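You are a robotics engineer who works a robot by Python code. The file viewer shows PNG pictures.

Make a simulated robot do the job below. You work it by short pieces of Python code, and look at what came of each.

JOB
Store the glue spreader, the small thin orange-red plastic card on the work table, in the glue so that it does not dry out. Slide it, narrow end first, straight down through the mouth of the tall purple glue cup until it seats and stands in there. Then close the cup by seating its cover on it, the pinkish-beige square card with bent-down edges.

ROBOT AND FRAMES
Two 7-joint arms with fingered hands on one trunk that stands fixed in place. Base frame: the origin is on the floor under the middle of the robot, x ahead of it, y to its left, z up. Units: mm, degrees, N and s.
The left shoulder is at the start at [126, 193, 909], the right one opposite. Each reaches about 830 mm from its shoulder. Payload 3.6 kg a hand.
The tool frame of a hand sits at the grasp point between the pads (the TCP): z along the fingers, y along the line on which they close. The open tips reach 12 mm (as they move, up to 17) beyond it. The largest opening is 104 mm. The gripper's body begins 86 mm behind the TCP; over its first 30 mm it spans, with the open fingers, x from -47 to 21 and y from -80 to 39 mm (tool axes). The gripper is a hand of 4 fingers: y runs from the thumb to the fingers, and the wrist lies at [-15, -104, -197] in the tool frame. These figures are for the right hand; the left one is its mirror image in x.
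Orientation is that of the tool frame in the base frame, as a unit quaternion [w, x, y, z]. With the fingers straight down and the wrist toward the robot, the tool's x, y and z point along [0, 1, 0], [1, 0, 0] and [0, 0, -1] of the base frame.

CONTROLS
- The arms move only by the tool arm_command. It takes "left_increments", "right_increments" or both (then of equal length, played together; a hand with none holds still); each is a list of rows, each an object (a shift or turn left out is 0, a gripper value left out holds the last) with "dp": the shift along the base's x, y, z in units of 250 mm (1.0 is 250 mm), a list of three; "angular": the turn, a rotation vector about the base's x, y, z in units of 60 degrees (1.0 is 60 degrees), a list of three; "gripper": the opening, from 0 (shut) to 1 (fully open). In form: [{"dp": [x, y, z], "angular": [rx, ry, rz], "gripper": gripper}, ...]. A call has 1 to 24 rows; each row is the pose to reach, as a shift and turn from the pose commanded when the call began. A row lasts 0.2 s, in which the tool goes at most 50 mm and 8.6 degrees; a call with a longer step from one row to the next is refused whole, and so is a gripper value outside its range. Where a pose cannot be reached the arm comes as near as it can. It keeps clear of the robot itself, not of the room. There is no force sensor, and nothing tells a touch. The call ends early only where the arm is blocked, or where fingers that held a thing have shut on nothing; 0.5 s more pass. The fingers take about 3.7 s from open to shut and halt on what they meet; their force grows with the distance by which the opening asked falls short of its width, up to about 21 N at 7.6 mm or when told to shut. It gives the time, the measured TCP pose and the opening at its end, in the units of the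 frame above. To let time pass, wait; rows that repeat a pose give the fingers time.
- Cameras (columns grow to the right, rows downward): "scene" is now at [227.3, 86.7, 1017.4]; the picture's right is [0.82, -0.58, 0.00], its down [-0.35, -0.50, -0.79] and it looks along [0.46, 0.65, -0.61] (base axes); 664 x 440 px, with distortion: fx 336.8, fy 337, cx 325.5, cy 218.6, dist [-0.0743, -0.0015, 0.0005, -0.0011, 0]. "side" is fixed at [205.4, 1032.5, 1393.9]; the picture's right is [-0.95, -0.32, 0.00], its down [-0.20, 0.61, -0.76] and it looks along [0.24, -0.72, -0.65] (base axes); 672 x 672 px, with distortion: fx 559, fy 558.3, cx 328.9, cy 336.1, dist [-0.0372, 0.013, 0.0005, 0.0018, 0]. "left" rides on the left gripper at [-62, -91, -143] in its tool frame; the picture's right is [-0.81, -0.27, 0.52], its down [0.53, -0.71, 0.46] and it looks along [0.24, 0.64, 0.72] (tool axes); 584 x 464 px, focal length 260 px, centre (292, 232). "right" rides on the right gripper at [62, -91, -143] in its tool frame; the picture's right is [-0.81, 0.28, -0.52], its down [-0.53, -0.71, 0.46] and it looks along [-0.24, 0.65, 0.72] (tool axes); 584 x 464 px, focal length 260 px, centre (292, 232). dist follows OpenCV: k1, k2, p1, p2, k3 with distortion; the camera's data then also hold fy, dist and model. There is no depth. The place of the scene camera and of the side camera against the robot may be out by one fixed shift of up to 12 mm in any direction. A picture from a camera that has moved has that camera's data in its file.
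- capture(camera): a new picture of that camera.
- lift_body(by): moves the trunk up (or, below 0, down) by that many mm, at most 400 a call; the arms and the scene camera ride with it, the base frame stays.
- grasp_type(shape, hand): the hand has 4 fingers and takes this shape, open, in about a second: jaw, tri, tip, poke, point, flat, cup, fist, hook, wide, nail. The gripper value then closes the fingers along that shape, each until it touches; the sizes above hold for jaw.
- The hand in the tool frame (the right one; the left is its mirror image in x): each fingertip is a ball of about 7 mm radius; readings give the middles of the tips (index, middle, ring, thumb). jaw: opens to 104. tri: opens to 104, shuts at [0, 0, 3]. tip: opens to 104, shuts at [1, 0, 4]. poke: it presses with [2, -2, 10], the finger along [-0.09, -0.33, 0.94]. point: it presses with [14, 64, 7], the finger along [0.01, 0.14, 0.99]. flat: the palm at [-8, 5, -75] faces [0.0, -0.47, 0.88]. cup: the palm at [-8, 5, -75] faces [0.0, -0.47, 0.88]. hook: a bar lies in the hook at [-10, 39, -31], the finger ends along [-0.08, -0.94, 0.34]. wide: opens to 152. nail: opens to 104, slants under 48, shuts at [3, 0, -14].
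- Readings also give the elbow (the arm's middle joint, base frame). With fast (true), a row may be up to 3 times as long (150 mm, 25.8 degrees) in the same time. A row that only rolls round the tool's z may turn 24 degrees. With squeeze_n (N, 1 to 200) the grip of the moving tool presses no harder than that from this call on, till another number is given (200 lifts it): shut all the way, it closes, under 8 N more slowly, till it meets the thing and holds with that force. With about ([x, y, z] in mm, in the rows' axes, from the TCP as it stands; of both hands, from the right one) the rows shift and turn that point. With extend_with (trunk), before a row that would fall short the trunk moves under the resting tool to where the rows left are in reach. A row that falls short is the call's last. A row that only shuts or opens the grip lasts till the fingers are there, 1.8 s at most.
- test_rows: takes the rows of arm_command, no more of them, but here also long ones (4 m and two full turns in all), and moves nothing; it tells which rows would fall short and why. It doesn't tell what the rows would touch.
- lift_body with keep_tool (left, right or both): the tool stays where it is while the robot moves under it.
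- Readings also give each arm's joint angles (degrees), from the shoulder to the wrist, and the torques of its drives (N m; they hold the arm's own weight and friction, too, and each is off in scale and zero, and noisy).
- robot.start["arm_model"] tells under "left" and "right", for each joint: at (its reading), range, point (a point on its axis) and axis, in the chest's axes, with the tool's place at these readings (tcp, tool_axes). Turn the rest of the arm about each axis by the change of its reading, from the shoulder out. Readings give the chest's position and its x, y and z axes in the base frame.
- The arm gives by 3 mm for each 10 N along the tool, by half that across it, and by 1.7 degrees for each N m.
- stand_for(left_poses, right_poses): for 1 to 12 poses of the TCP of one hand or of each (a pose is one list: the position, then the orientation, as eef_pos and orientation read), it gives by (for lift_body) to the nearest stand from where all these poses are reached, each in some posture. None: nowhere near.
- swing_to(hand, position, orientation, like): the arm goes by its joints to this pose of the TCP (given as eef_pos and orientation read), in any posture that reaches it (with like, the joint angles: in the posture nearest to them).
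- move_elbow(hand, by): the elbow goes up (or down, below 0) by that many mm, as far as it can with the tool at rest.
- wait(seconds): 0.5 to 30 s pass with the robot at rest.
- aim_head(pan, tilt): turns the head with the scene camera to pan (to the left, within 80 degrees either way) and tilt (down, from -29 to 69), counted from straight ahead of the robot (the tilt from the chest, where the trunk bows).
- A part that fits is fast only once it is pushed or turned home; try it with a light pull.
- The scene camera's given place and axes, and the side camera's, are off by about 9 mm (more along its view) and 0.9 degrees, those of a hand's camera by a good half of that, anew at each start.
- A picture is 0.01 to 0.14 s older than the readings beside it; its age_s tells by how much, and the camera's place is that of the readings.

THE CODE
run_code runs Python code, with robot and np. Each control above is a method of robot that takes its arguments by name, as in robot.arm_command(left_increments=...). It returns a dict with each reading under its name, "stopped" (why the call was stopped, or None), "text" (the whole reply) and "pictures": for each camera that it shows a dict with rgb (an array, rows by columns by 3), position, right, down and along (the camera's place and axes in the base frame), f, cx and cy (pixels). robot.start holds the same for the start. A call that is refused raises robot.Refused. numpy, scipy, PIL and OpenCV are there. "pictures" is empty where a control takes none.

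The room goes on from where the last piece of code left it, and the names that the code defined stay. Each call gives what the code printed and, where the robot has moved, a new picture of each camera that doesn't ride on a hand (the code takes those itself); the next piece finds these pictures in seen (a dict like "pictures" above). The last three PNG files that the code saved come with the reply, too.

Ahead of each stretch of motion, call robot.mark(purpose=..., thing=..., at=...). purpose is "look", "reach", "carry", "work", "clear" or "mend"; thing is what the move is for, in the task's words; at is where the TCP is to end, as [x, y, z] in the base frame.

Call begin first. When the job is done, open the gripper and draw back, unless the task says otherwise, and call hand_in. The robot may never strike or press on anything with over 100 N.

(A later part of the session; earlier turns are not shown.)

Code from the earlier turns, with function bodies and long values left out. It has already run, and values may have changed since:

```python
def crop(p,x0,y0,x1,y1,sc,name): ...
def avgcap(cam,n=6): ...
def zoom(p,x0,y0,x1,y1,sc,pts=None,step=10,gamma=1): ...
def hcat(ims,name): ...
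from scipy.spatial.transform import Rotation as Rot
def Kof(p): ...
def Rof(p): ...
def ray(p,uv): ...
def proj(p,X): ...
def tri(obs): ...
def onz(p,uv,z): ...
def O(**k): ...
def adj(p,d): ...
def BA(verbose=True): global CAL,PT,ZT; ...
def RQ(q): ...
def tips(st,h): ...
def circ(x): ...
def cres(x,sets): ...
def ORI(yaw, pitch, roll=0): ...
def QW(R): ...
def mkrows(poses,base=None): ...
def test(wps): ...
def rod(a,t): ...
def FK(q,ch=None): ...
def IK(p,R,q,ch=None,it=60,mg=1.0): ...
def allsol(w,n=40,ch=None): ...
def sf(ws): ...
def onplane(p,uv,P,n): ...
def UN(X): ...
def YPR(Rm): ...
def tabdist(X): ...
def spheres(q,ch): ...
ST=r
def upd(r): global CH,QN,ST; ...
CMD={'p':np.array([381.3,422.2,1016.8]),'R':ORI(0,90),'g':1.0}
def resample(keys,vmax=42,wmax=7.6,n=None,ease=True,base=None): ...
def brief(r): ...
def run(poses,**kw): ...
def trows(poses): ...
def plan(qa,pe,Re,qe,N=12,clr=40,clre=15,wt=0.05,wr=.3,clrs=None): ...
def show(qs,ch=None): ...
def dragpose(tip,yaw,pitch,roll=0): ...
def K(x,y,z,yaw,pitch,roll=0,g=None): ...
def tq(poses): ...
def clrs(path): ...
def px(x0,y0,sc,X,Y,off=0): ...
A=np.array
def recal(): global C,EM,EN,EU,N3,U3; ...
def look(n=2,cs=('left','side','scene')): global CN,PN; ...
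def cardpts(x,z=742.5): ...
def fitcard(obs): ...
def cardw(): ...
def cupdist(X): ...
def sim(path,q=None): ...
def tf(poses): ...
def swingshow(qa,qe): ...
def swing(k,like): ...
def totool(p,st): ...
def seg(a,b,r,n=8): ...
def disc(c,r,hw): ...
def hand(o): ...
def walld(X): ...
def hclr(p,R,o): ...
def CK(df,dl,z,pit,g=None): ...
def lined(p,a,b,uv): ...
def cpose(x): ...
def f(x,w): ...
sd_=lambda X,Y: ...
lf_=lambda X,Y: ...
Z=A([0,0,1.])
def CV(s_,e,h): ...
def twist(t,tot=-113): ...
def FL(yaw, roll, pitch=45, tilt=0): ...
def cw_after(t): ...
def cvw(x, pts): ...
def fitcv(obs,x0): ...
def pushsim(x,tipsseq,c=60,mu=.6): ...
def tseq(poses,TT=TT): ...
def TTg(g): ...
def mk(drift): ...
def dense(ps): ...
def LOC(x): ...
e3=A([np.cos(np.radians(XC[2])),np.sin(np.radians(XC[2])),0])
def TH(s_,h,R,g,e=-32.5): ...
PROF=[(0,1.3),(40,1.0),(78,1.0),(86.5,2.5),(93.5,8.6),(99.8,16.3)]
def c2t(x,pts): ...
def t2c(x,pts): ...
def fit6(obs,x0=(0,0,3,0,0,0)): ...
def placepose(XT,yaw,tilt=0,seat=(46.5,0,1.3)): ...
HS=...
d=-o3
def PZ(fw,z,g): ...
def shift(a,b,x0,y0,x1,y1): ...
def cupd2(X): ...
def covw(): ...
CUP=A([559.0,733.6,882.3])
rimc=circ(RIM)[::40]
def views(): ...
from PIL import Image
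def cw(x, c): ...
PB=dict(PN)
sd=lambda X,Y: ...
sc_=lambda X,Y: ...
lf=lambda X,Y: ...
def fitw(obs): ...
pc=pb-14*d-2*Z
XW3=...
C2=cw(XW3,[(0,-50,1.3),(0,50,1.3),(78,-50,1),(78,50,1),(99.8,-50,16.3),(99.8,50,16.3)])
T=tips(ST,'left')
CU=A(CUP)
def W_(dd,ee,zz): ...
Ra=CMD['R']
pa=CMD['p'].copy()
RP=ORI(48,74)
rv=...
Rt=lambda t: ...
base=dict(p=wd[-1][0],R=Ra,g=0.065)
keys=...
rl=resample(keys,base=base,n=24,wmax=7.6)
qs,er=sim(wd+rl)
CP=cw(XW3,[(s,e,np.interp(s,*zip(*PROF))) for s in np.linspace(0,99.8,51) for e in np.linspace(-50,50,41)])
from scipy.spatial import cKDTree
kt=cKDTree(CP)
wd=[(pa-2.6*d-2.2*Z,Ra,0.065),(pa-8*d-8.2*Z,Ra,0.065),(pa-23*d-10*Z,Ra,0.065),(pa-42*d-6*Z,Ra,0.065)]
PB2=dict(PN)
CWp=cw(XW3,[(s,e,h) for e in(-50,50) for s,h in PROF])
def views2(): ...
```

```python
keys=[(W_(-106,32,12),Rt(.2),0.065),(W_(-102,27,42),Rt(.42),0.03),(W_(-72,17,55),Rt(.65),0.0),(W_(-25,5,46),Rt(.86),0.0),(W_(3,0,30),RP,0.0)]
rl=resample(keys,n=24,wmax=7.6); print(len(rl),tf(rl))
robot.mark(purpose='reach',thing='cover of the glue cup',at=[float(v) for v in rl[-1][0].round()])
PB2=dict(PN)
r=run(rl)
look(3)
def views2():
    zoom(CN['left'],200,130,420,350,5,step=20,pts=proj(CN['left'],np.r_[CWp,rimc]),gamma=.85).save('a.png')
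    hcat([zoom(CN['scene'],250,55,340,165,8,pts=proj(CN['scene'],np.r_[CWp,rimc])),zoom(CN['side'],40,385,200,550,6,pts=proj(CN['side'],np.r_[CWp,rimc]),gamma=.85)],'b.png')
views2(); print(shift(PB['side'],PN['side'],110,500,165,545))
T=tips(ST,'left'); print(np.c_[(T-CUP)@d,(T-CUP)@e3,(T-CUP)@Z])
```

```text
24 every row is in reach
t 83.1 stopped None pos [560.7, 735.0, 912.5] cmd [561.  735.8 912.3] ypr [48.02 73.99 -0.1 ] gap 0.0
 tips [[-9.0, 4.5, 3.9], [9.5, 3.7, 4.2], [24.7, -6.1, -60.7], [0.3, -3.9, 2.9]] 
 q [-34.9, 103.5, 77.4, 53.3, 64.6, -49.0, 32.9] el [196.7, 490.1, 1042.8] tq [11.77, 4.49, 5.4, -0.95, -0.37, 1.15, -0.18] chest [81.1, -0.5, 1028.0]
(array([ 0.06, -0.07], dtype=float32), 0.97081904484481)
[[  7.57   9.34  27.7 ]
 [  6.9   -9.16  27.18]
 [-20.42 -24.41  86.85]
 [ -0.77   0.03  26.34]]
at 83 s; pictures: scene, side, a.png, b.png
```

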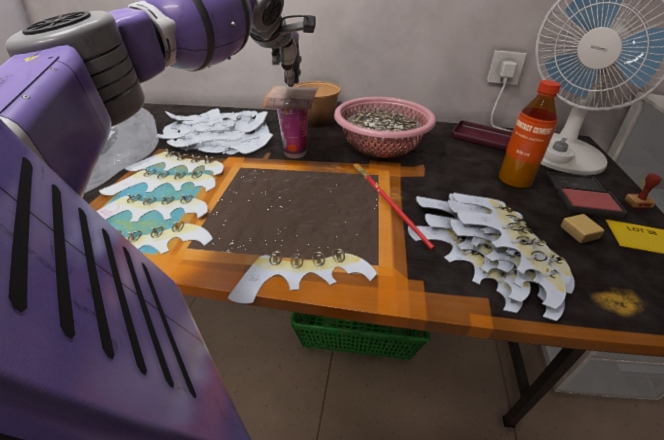

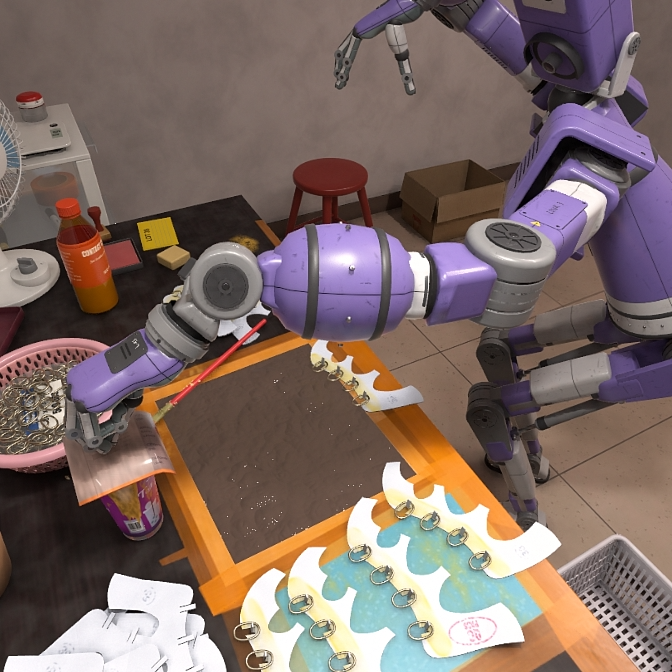

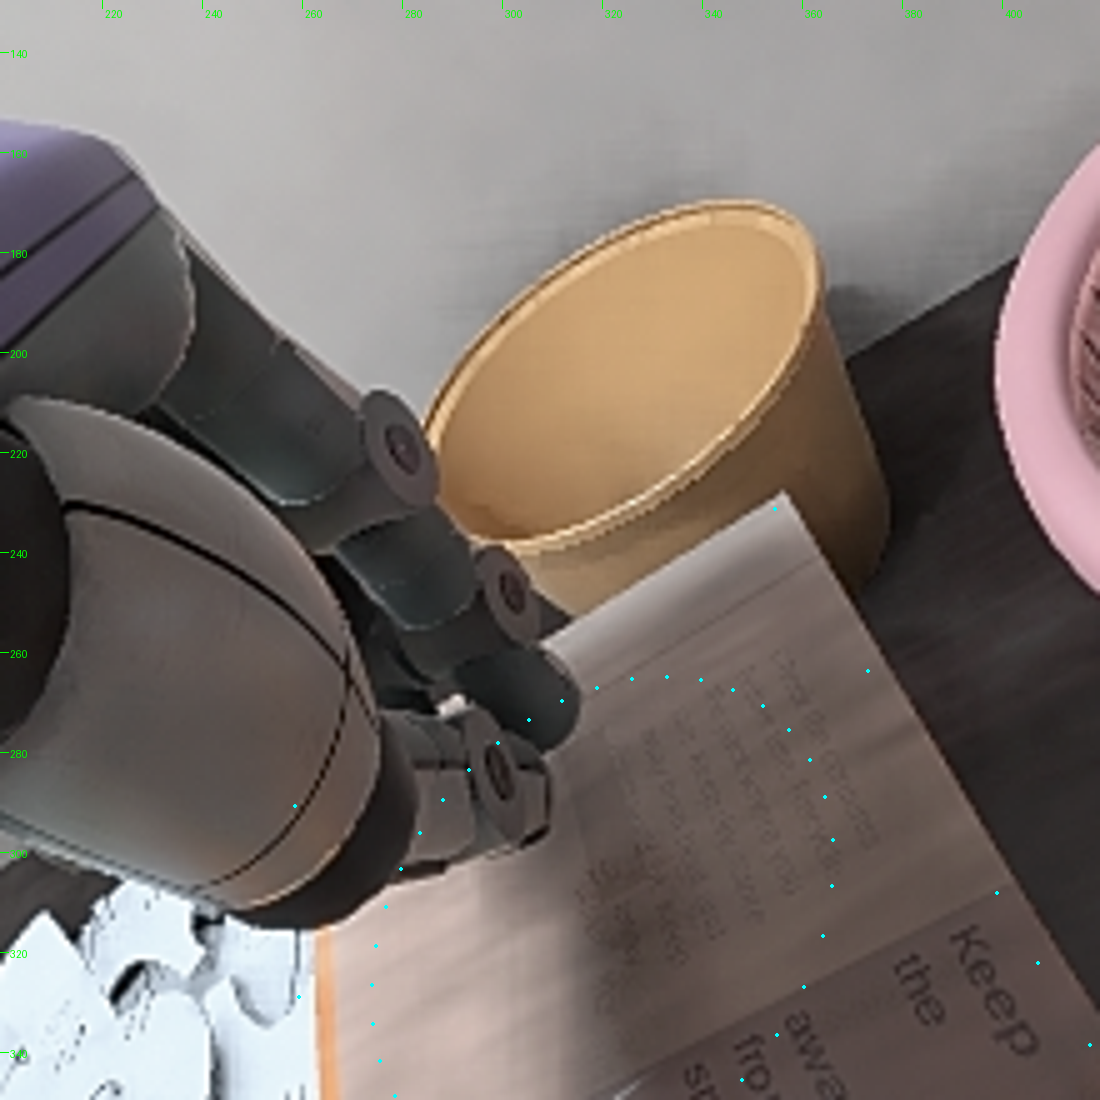

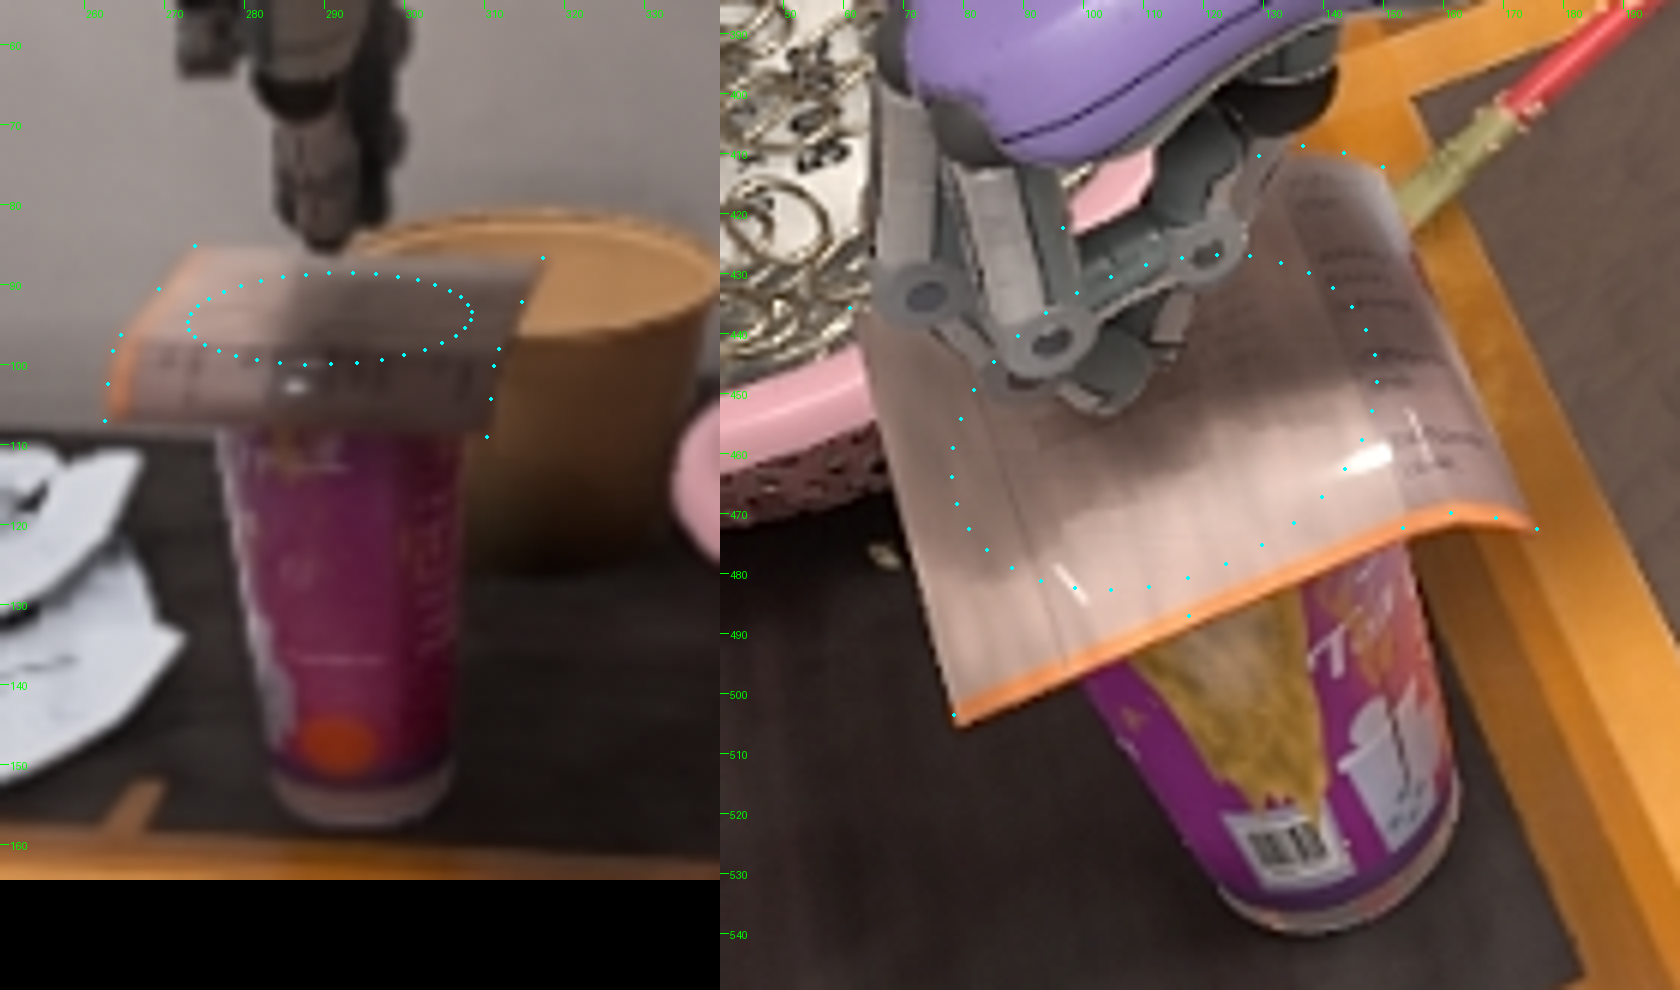

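```python
ph=CMD['p'].copy(); TQ0=A(ST['left_joint torques'])
robot.mark(purpose='work',thing='cover of the glue cup',at=[float(v) for v in (ph-21*Z).round()])
PB2=dict(PN)
r=run([(ph-z*Z-1.0*d,RP,0.0) for z in (8,14,17,19.2,21)])
look(3); views2(); print(shift(PB['side'],PN['side'],110,500,165,545))
T=tips(ST,'left'); print(np.c_[(T-CUP)@d,(T-CUP)@e3,(T-CUP)@Z]); print(A(ST['left_joint torques'])-TQ0)
P,Rm,pts,axs=FK(A(ST['left_joint angles'],float),None); print((np.cross(axs,P-pts)@Z)/1000)
```

```text
t 84.6 stopped None pos [559.6, 735.4, 894.6] cmd [560.3 735.1 891.3] ypr [47.48 73.69 -0.48] gap 0.0
 tips [[-8.7, 4.8, 4.4], [9.5, 3.7, 4.2], [24.9, -3.8, -64.8], [-0.7, 0.2, 1.0]] 
 q [-36.7, 102.6, 76.0, 54.6, 64.4, -46.3, 35.2] el [190.8, 494.5, 1035.9] tq [8.35, 2.38, 3.85, -0.78, 0.05, 0.27, -0.24] chest [80.9, -0.6, 1028.8]
(array([-0.72,  0.59], dtype=float32), 0.9953196308846258)
[[  7.55   7.97   9.45]
 [  6.5  -10.23   9.29]
 [-20.02 -25.87  73.36]
 [  2.21  -0.05  11.4 ]]
[-3.42 -2.11 -1.55  0.17  0.42 -0.88 -0.06]
[ 0.46  0.15  0.34 -0.01 -0.05  0.13  0.01]
at 85 s; pictures: scene, side, a.png, b.png
```

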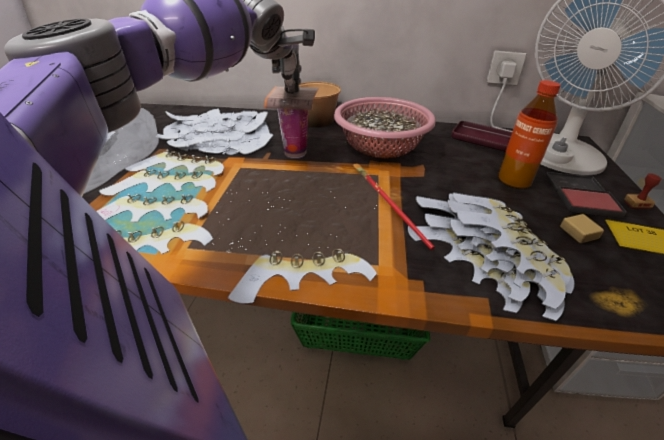

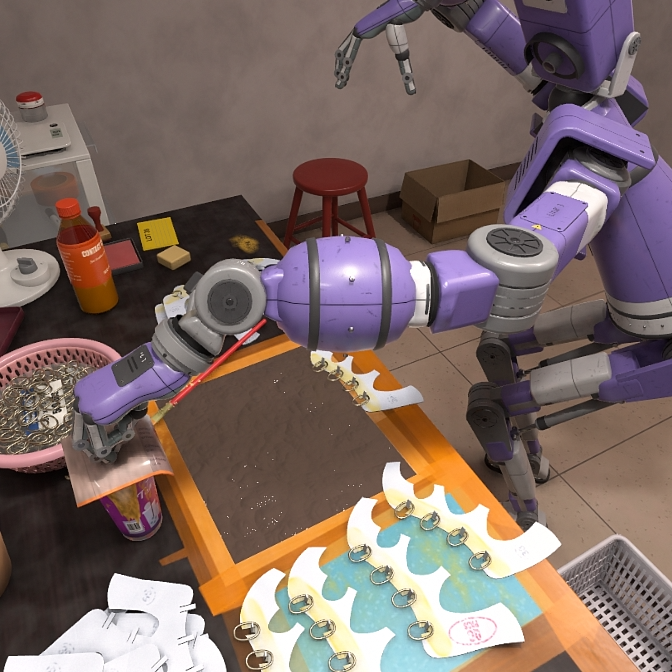

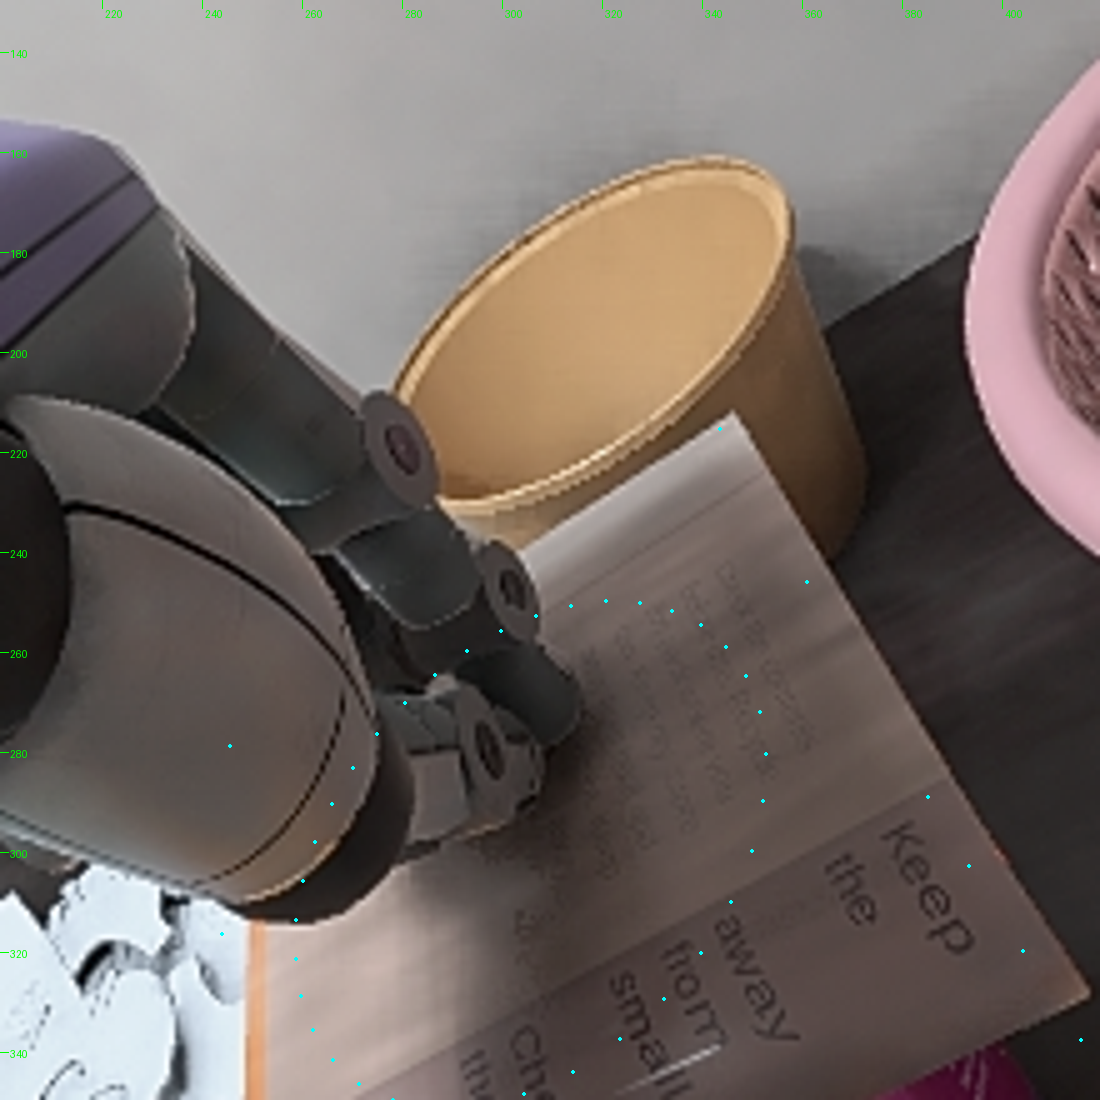

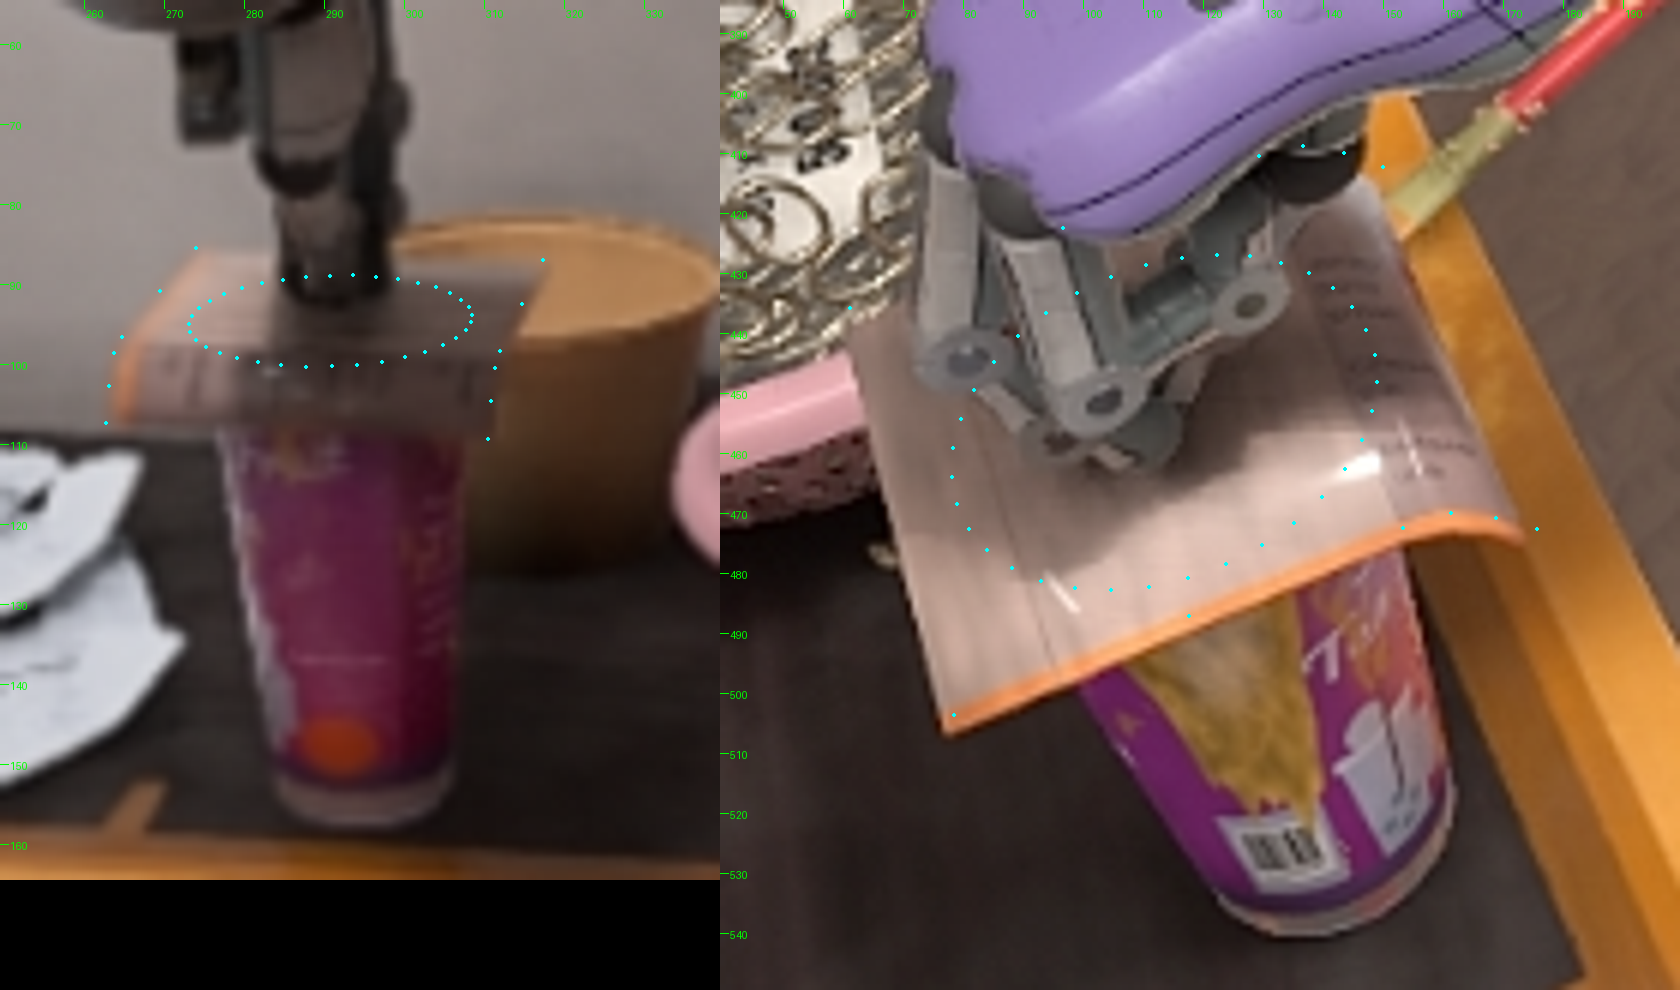

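```python
pp=CMD['p'].copy()
up=[(pp+4*Z,RP,0.0),(pp+12*Z,RP,0.0),(pp+26*Z-1*d,RP,0.0)]
base=dict(p=up[-1][0],R=RP,g=0.0)
back=resample([(W_(-14,0,58),RP,0.3),(W_(-70,6,85),RP,0.8),(W_(-120,12,98),RP,1.0),(W_(-175,20,105),RP,1.0)],base=base,vmax=22,ease=True)
path=up+back; print(len(path),tf(path))
QN=A(ST['left_joint angles'],float); qs,er=sim(path); print(er,qs[-1].round())
if 'every row' in tf(path):
    robot.mark(purpose='clear',thing='cover of the glue cup',at=[float(v) for v in path[-1][0].round()])
    r=run(path)
    look(3); views2(); print(shift(PB['side'],PN['side'],110,500,165,545))
    Image.fromarray(np.clip(PN['left']['rgb'],0,255).astype(np.uint8)).resize((1168,928)).save('c.png')
```

```text
13 every row is in reach
0.27869136812288586 [-20.  83.  85. 107.  51. -86.  49.]
t 87.6 stopped None pos [456.4, 590.5, 987.0] cmd [457.1 589.9 987.3] ypr [47.86 73.73 -0.11] gap 98.7
 tips [[-9.0, 57.7, 2.4], [8.7, 58.4, 4.3], [24.9, -6.8, -55.3], [0.5, -59.4, 2.2]] 
 q [-20.7, 82.4, 86.5, 107.5, 51.2, -85.5, 49.3] el [89.9, 505.7, 1007.0] tq [6.66, 7.82, 7.0, -1.16, -0.53, 0.78, -0.22] chest [81.7, -0.5, 1027.2]
(array([-0.83,  0.26], dtype=float32), 0.8428902569587459)
at 88 s; pictures: scene, side, a.png, b.png, c.png
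```

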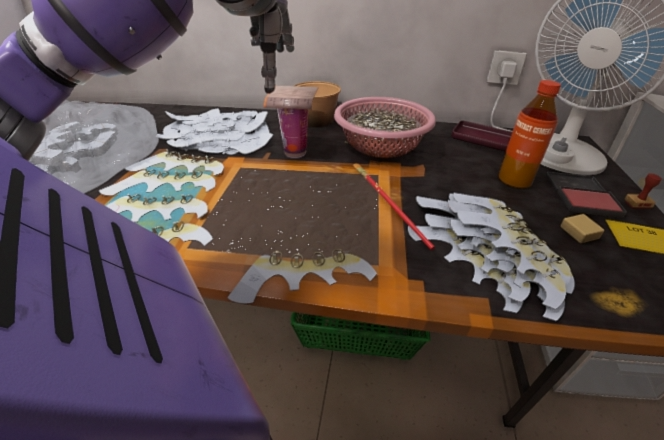

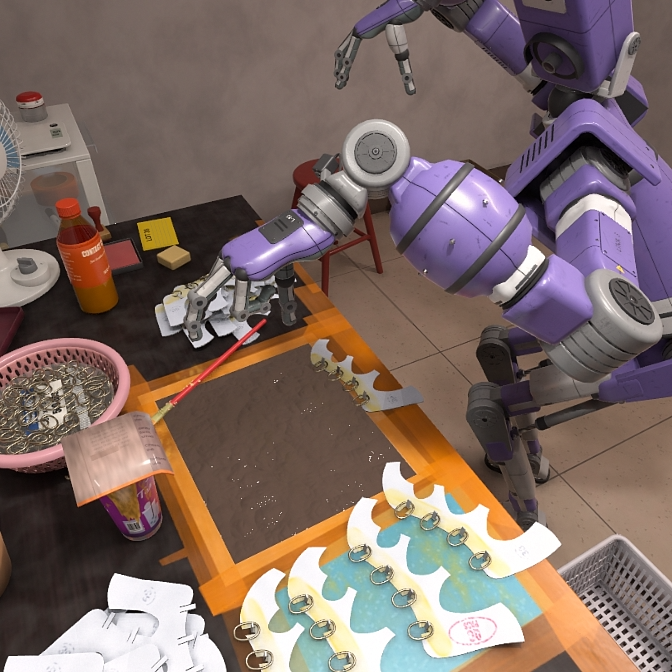

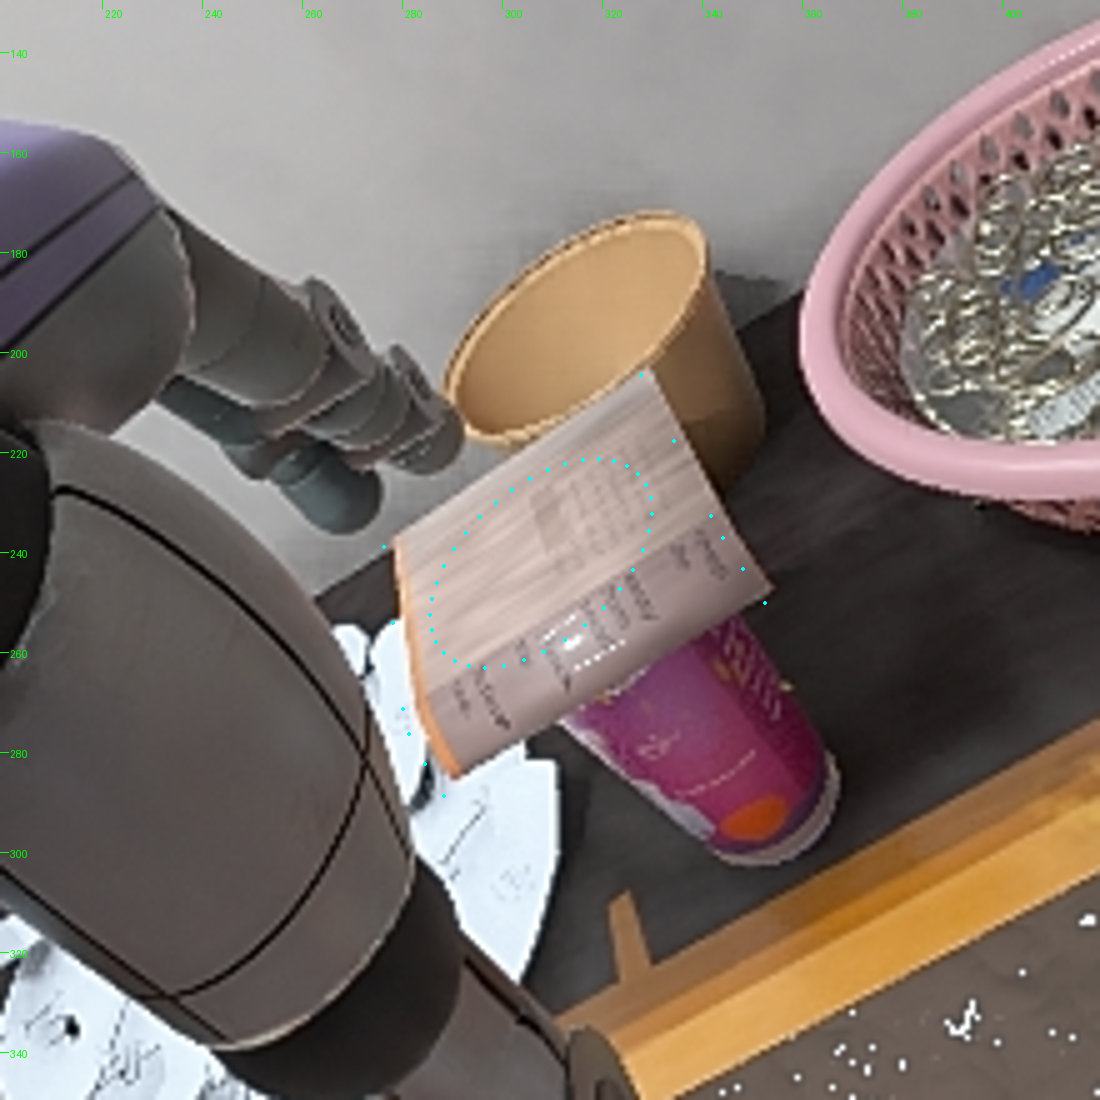

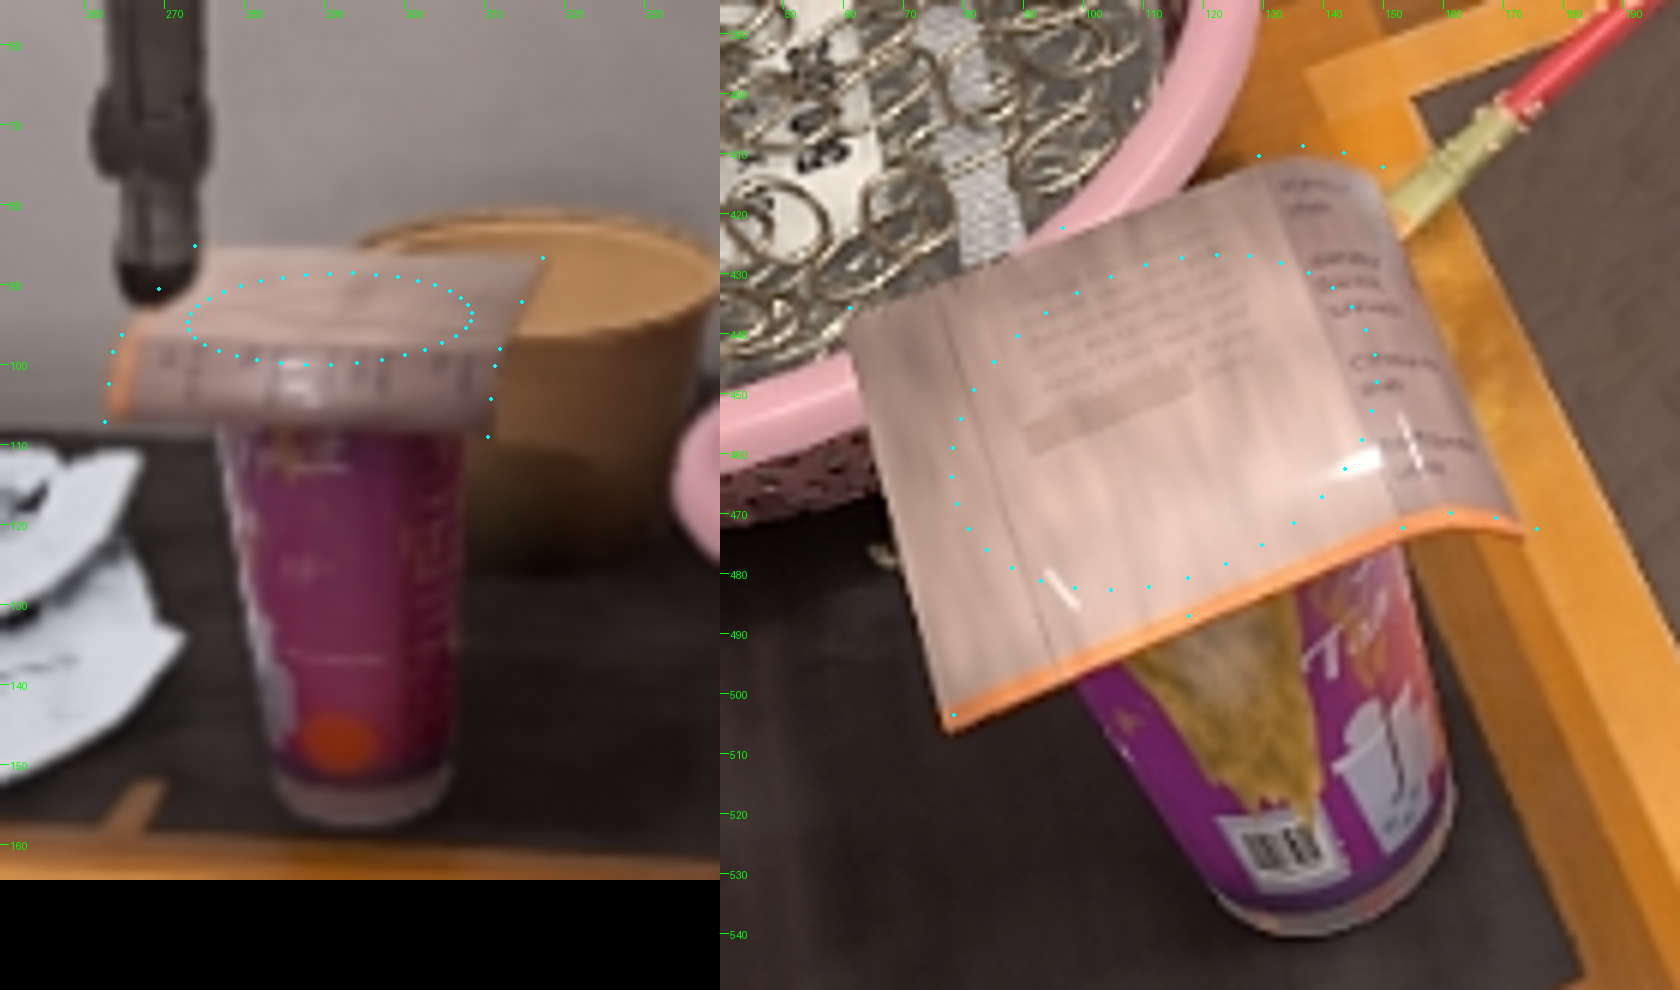

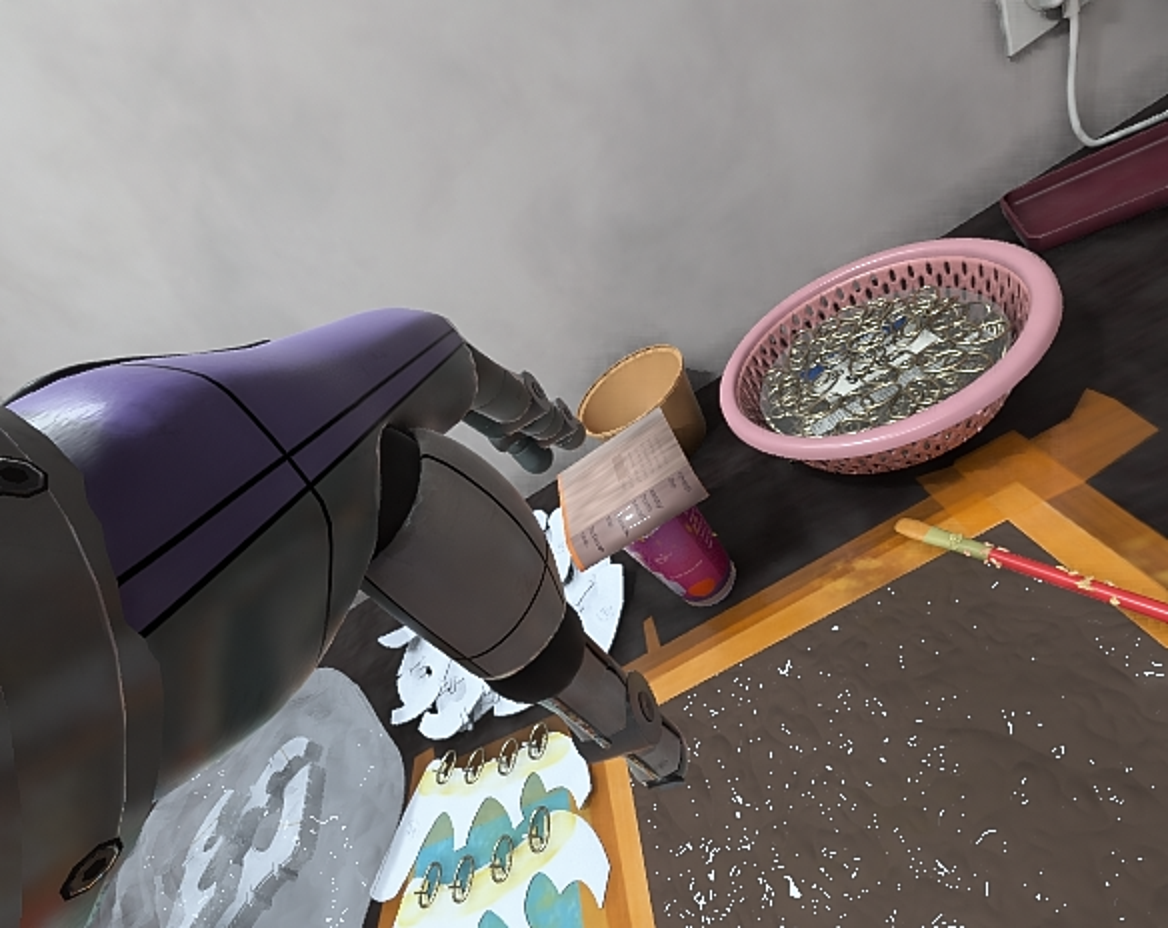

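```python
look(3)
sc2=lambda X,Y:(250+X/8-.5,55+Y/8-.5); lf2=lambda X,Y:(200+X/5-.5,130+Y/5-.5)
XW4=fitw([(CN['side'],(0,50,1.3),sd(845,316)),(CN['side'],(0,-50,1.3),sd(946,737)),(CN['side'],(99.8,-50,16.3),sd(1526,542)),
(CN['scene'],(0,50,1.3),sc2(545,256)),(CN['scene'],(99.8,-50,16.3),sc2(108,420)),
(CN['left'],(99.8,-50,16.3),lf2(451,781)),(CN['left'],(0,-50,1.3),lf2(391,537)),(CN['left'],(0,50,1.3),lf2(648,368)),(CN['left'],(99.8,50,16.3),lf2(774,588))])
S0=robot.start['pictures']['side']['rgb']
Image.fromarray(np.concatenate([np.asarray(S0,np.uint8),np.clip(PN['side']['rgb'],0,255).astype(np.uint8)],1)).resize((1880,940)).save('a.png')
```

```text
[-0.3   2.4   1.73 -0.47  1.08 -1.19] [-1.43 -0.17 -1.01 -1.39 -0.71 -1.08  0.58  0.67  0.75  0.56 -0.02  1.63  0.53  1.93 -0.47  0.81 -1.69  1.07]
at 88 s; pictures: a.png
```

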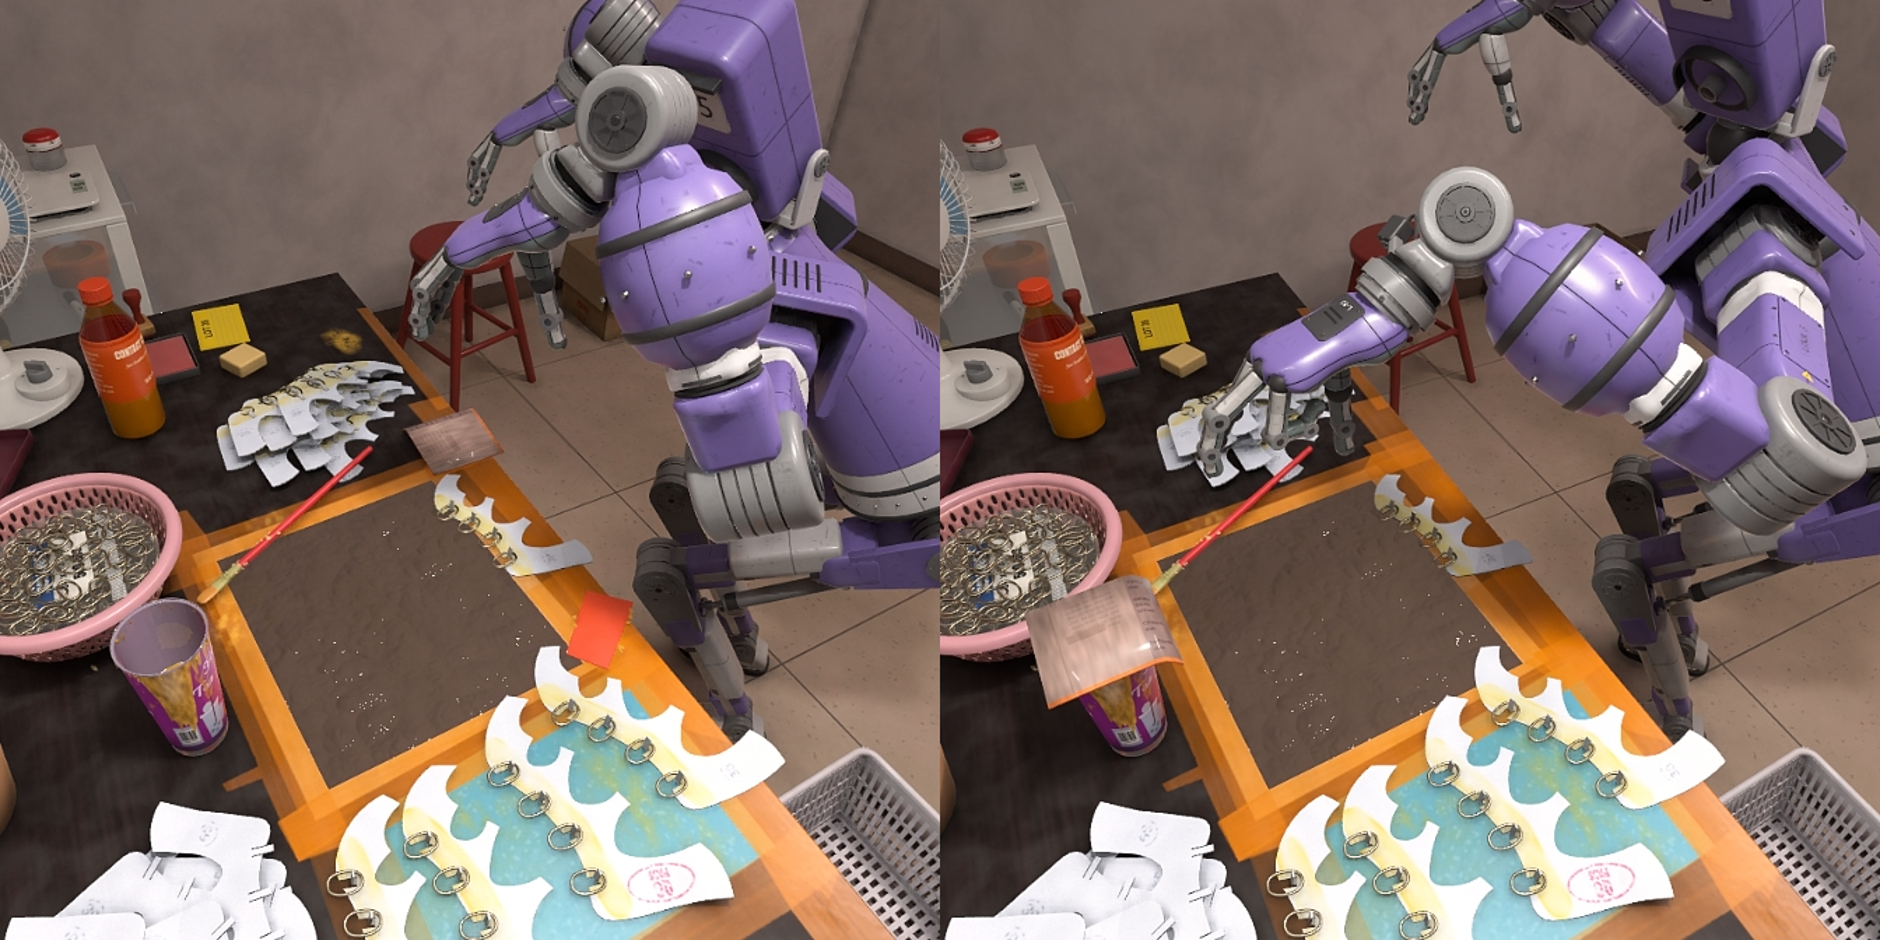

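Request:
hand_in()

```text
Handed in.
```

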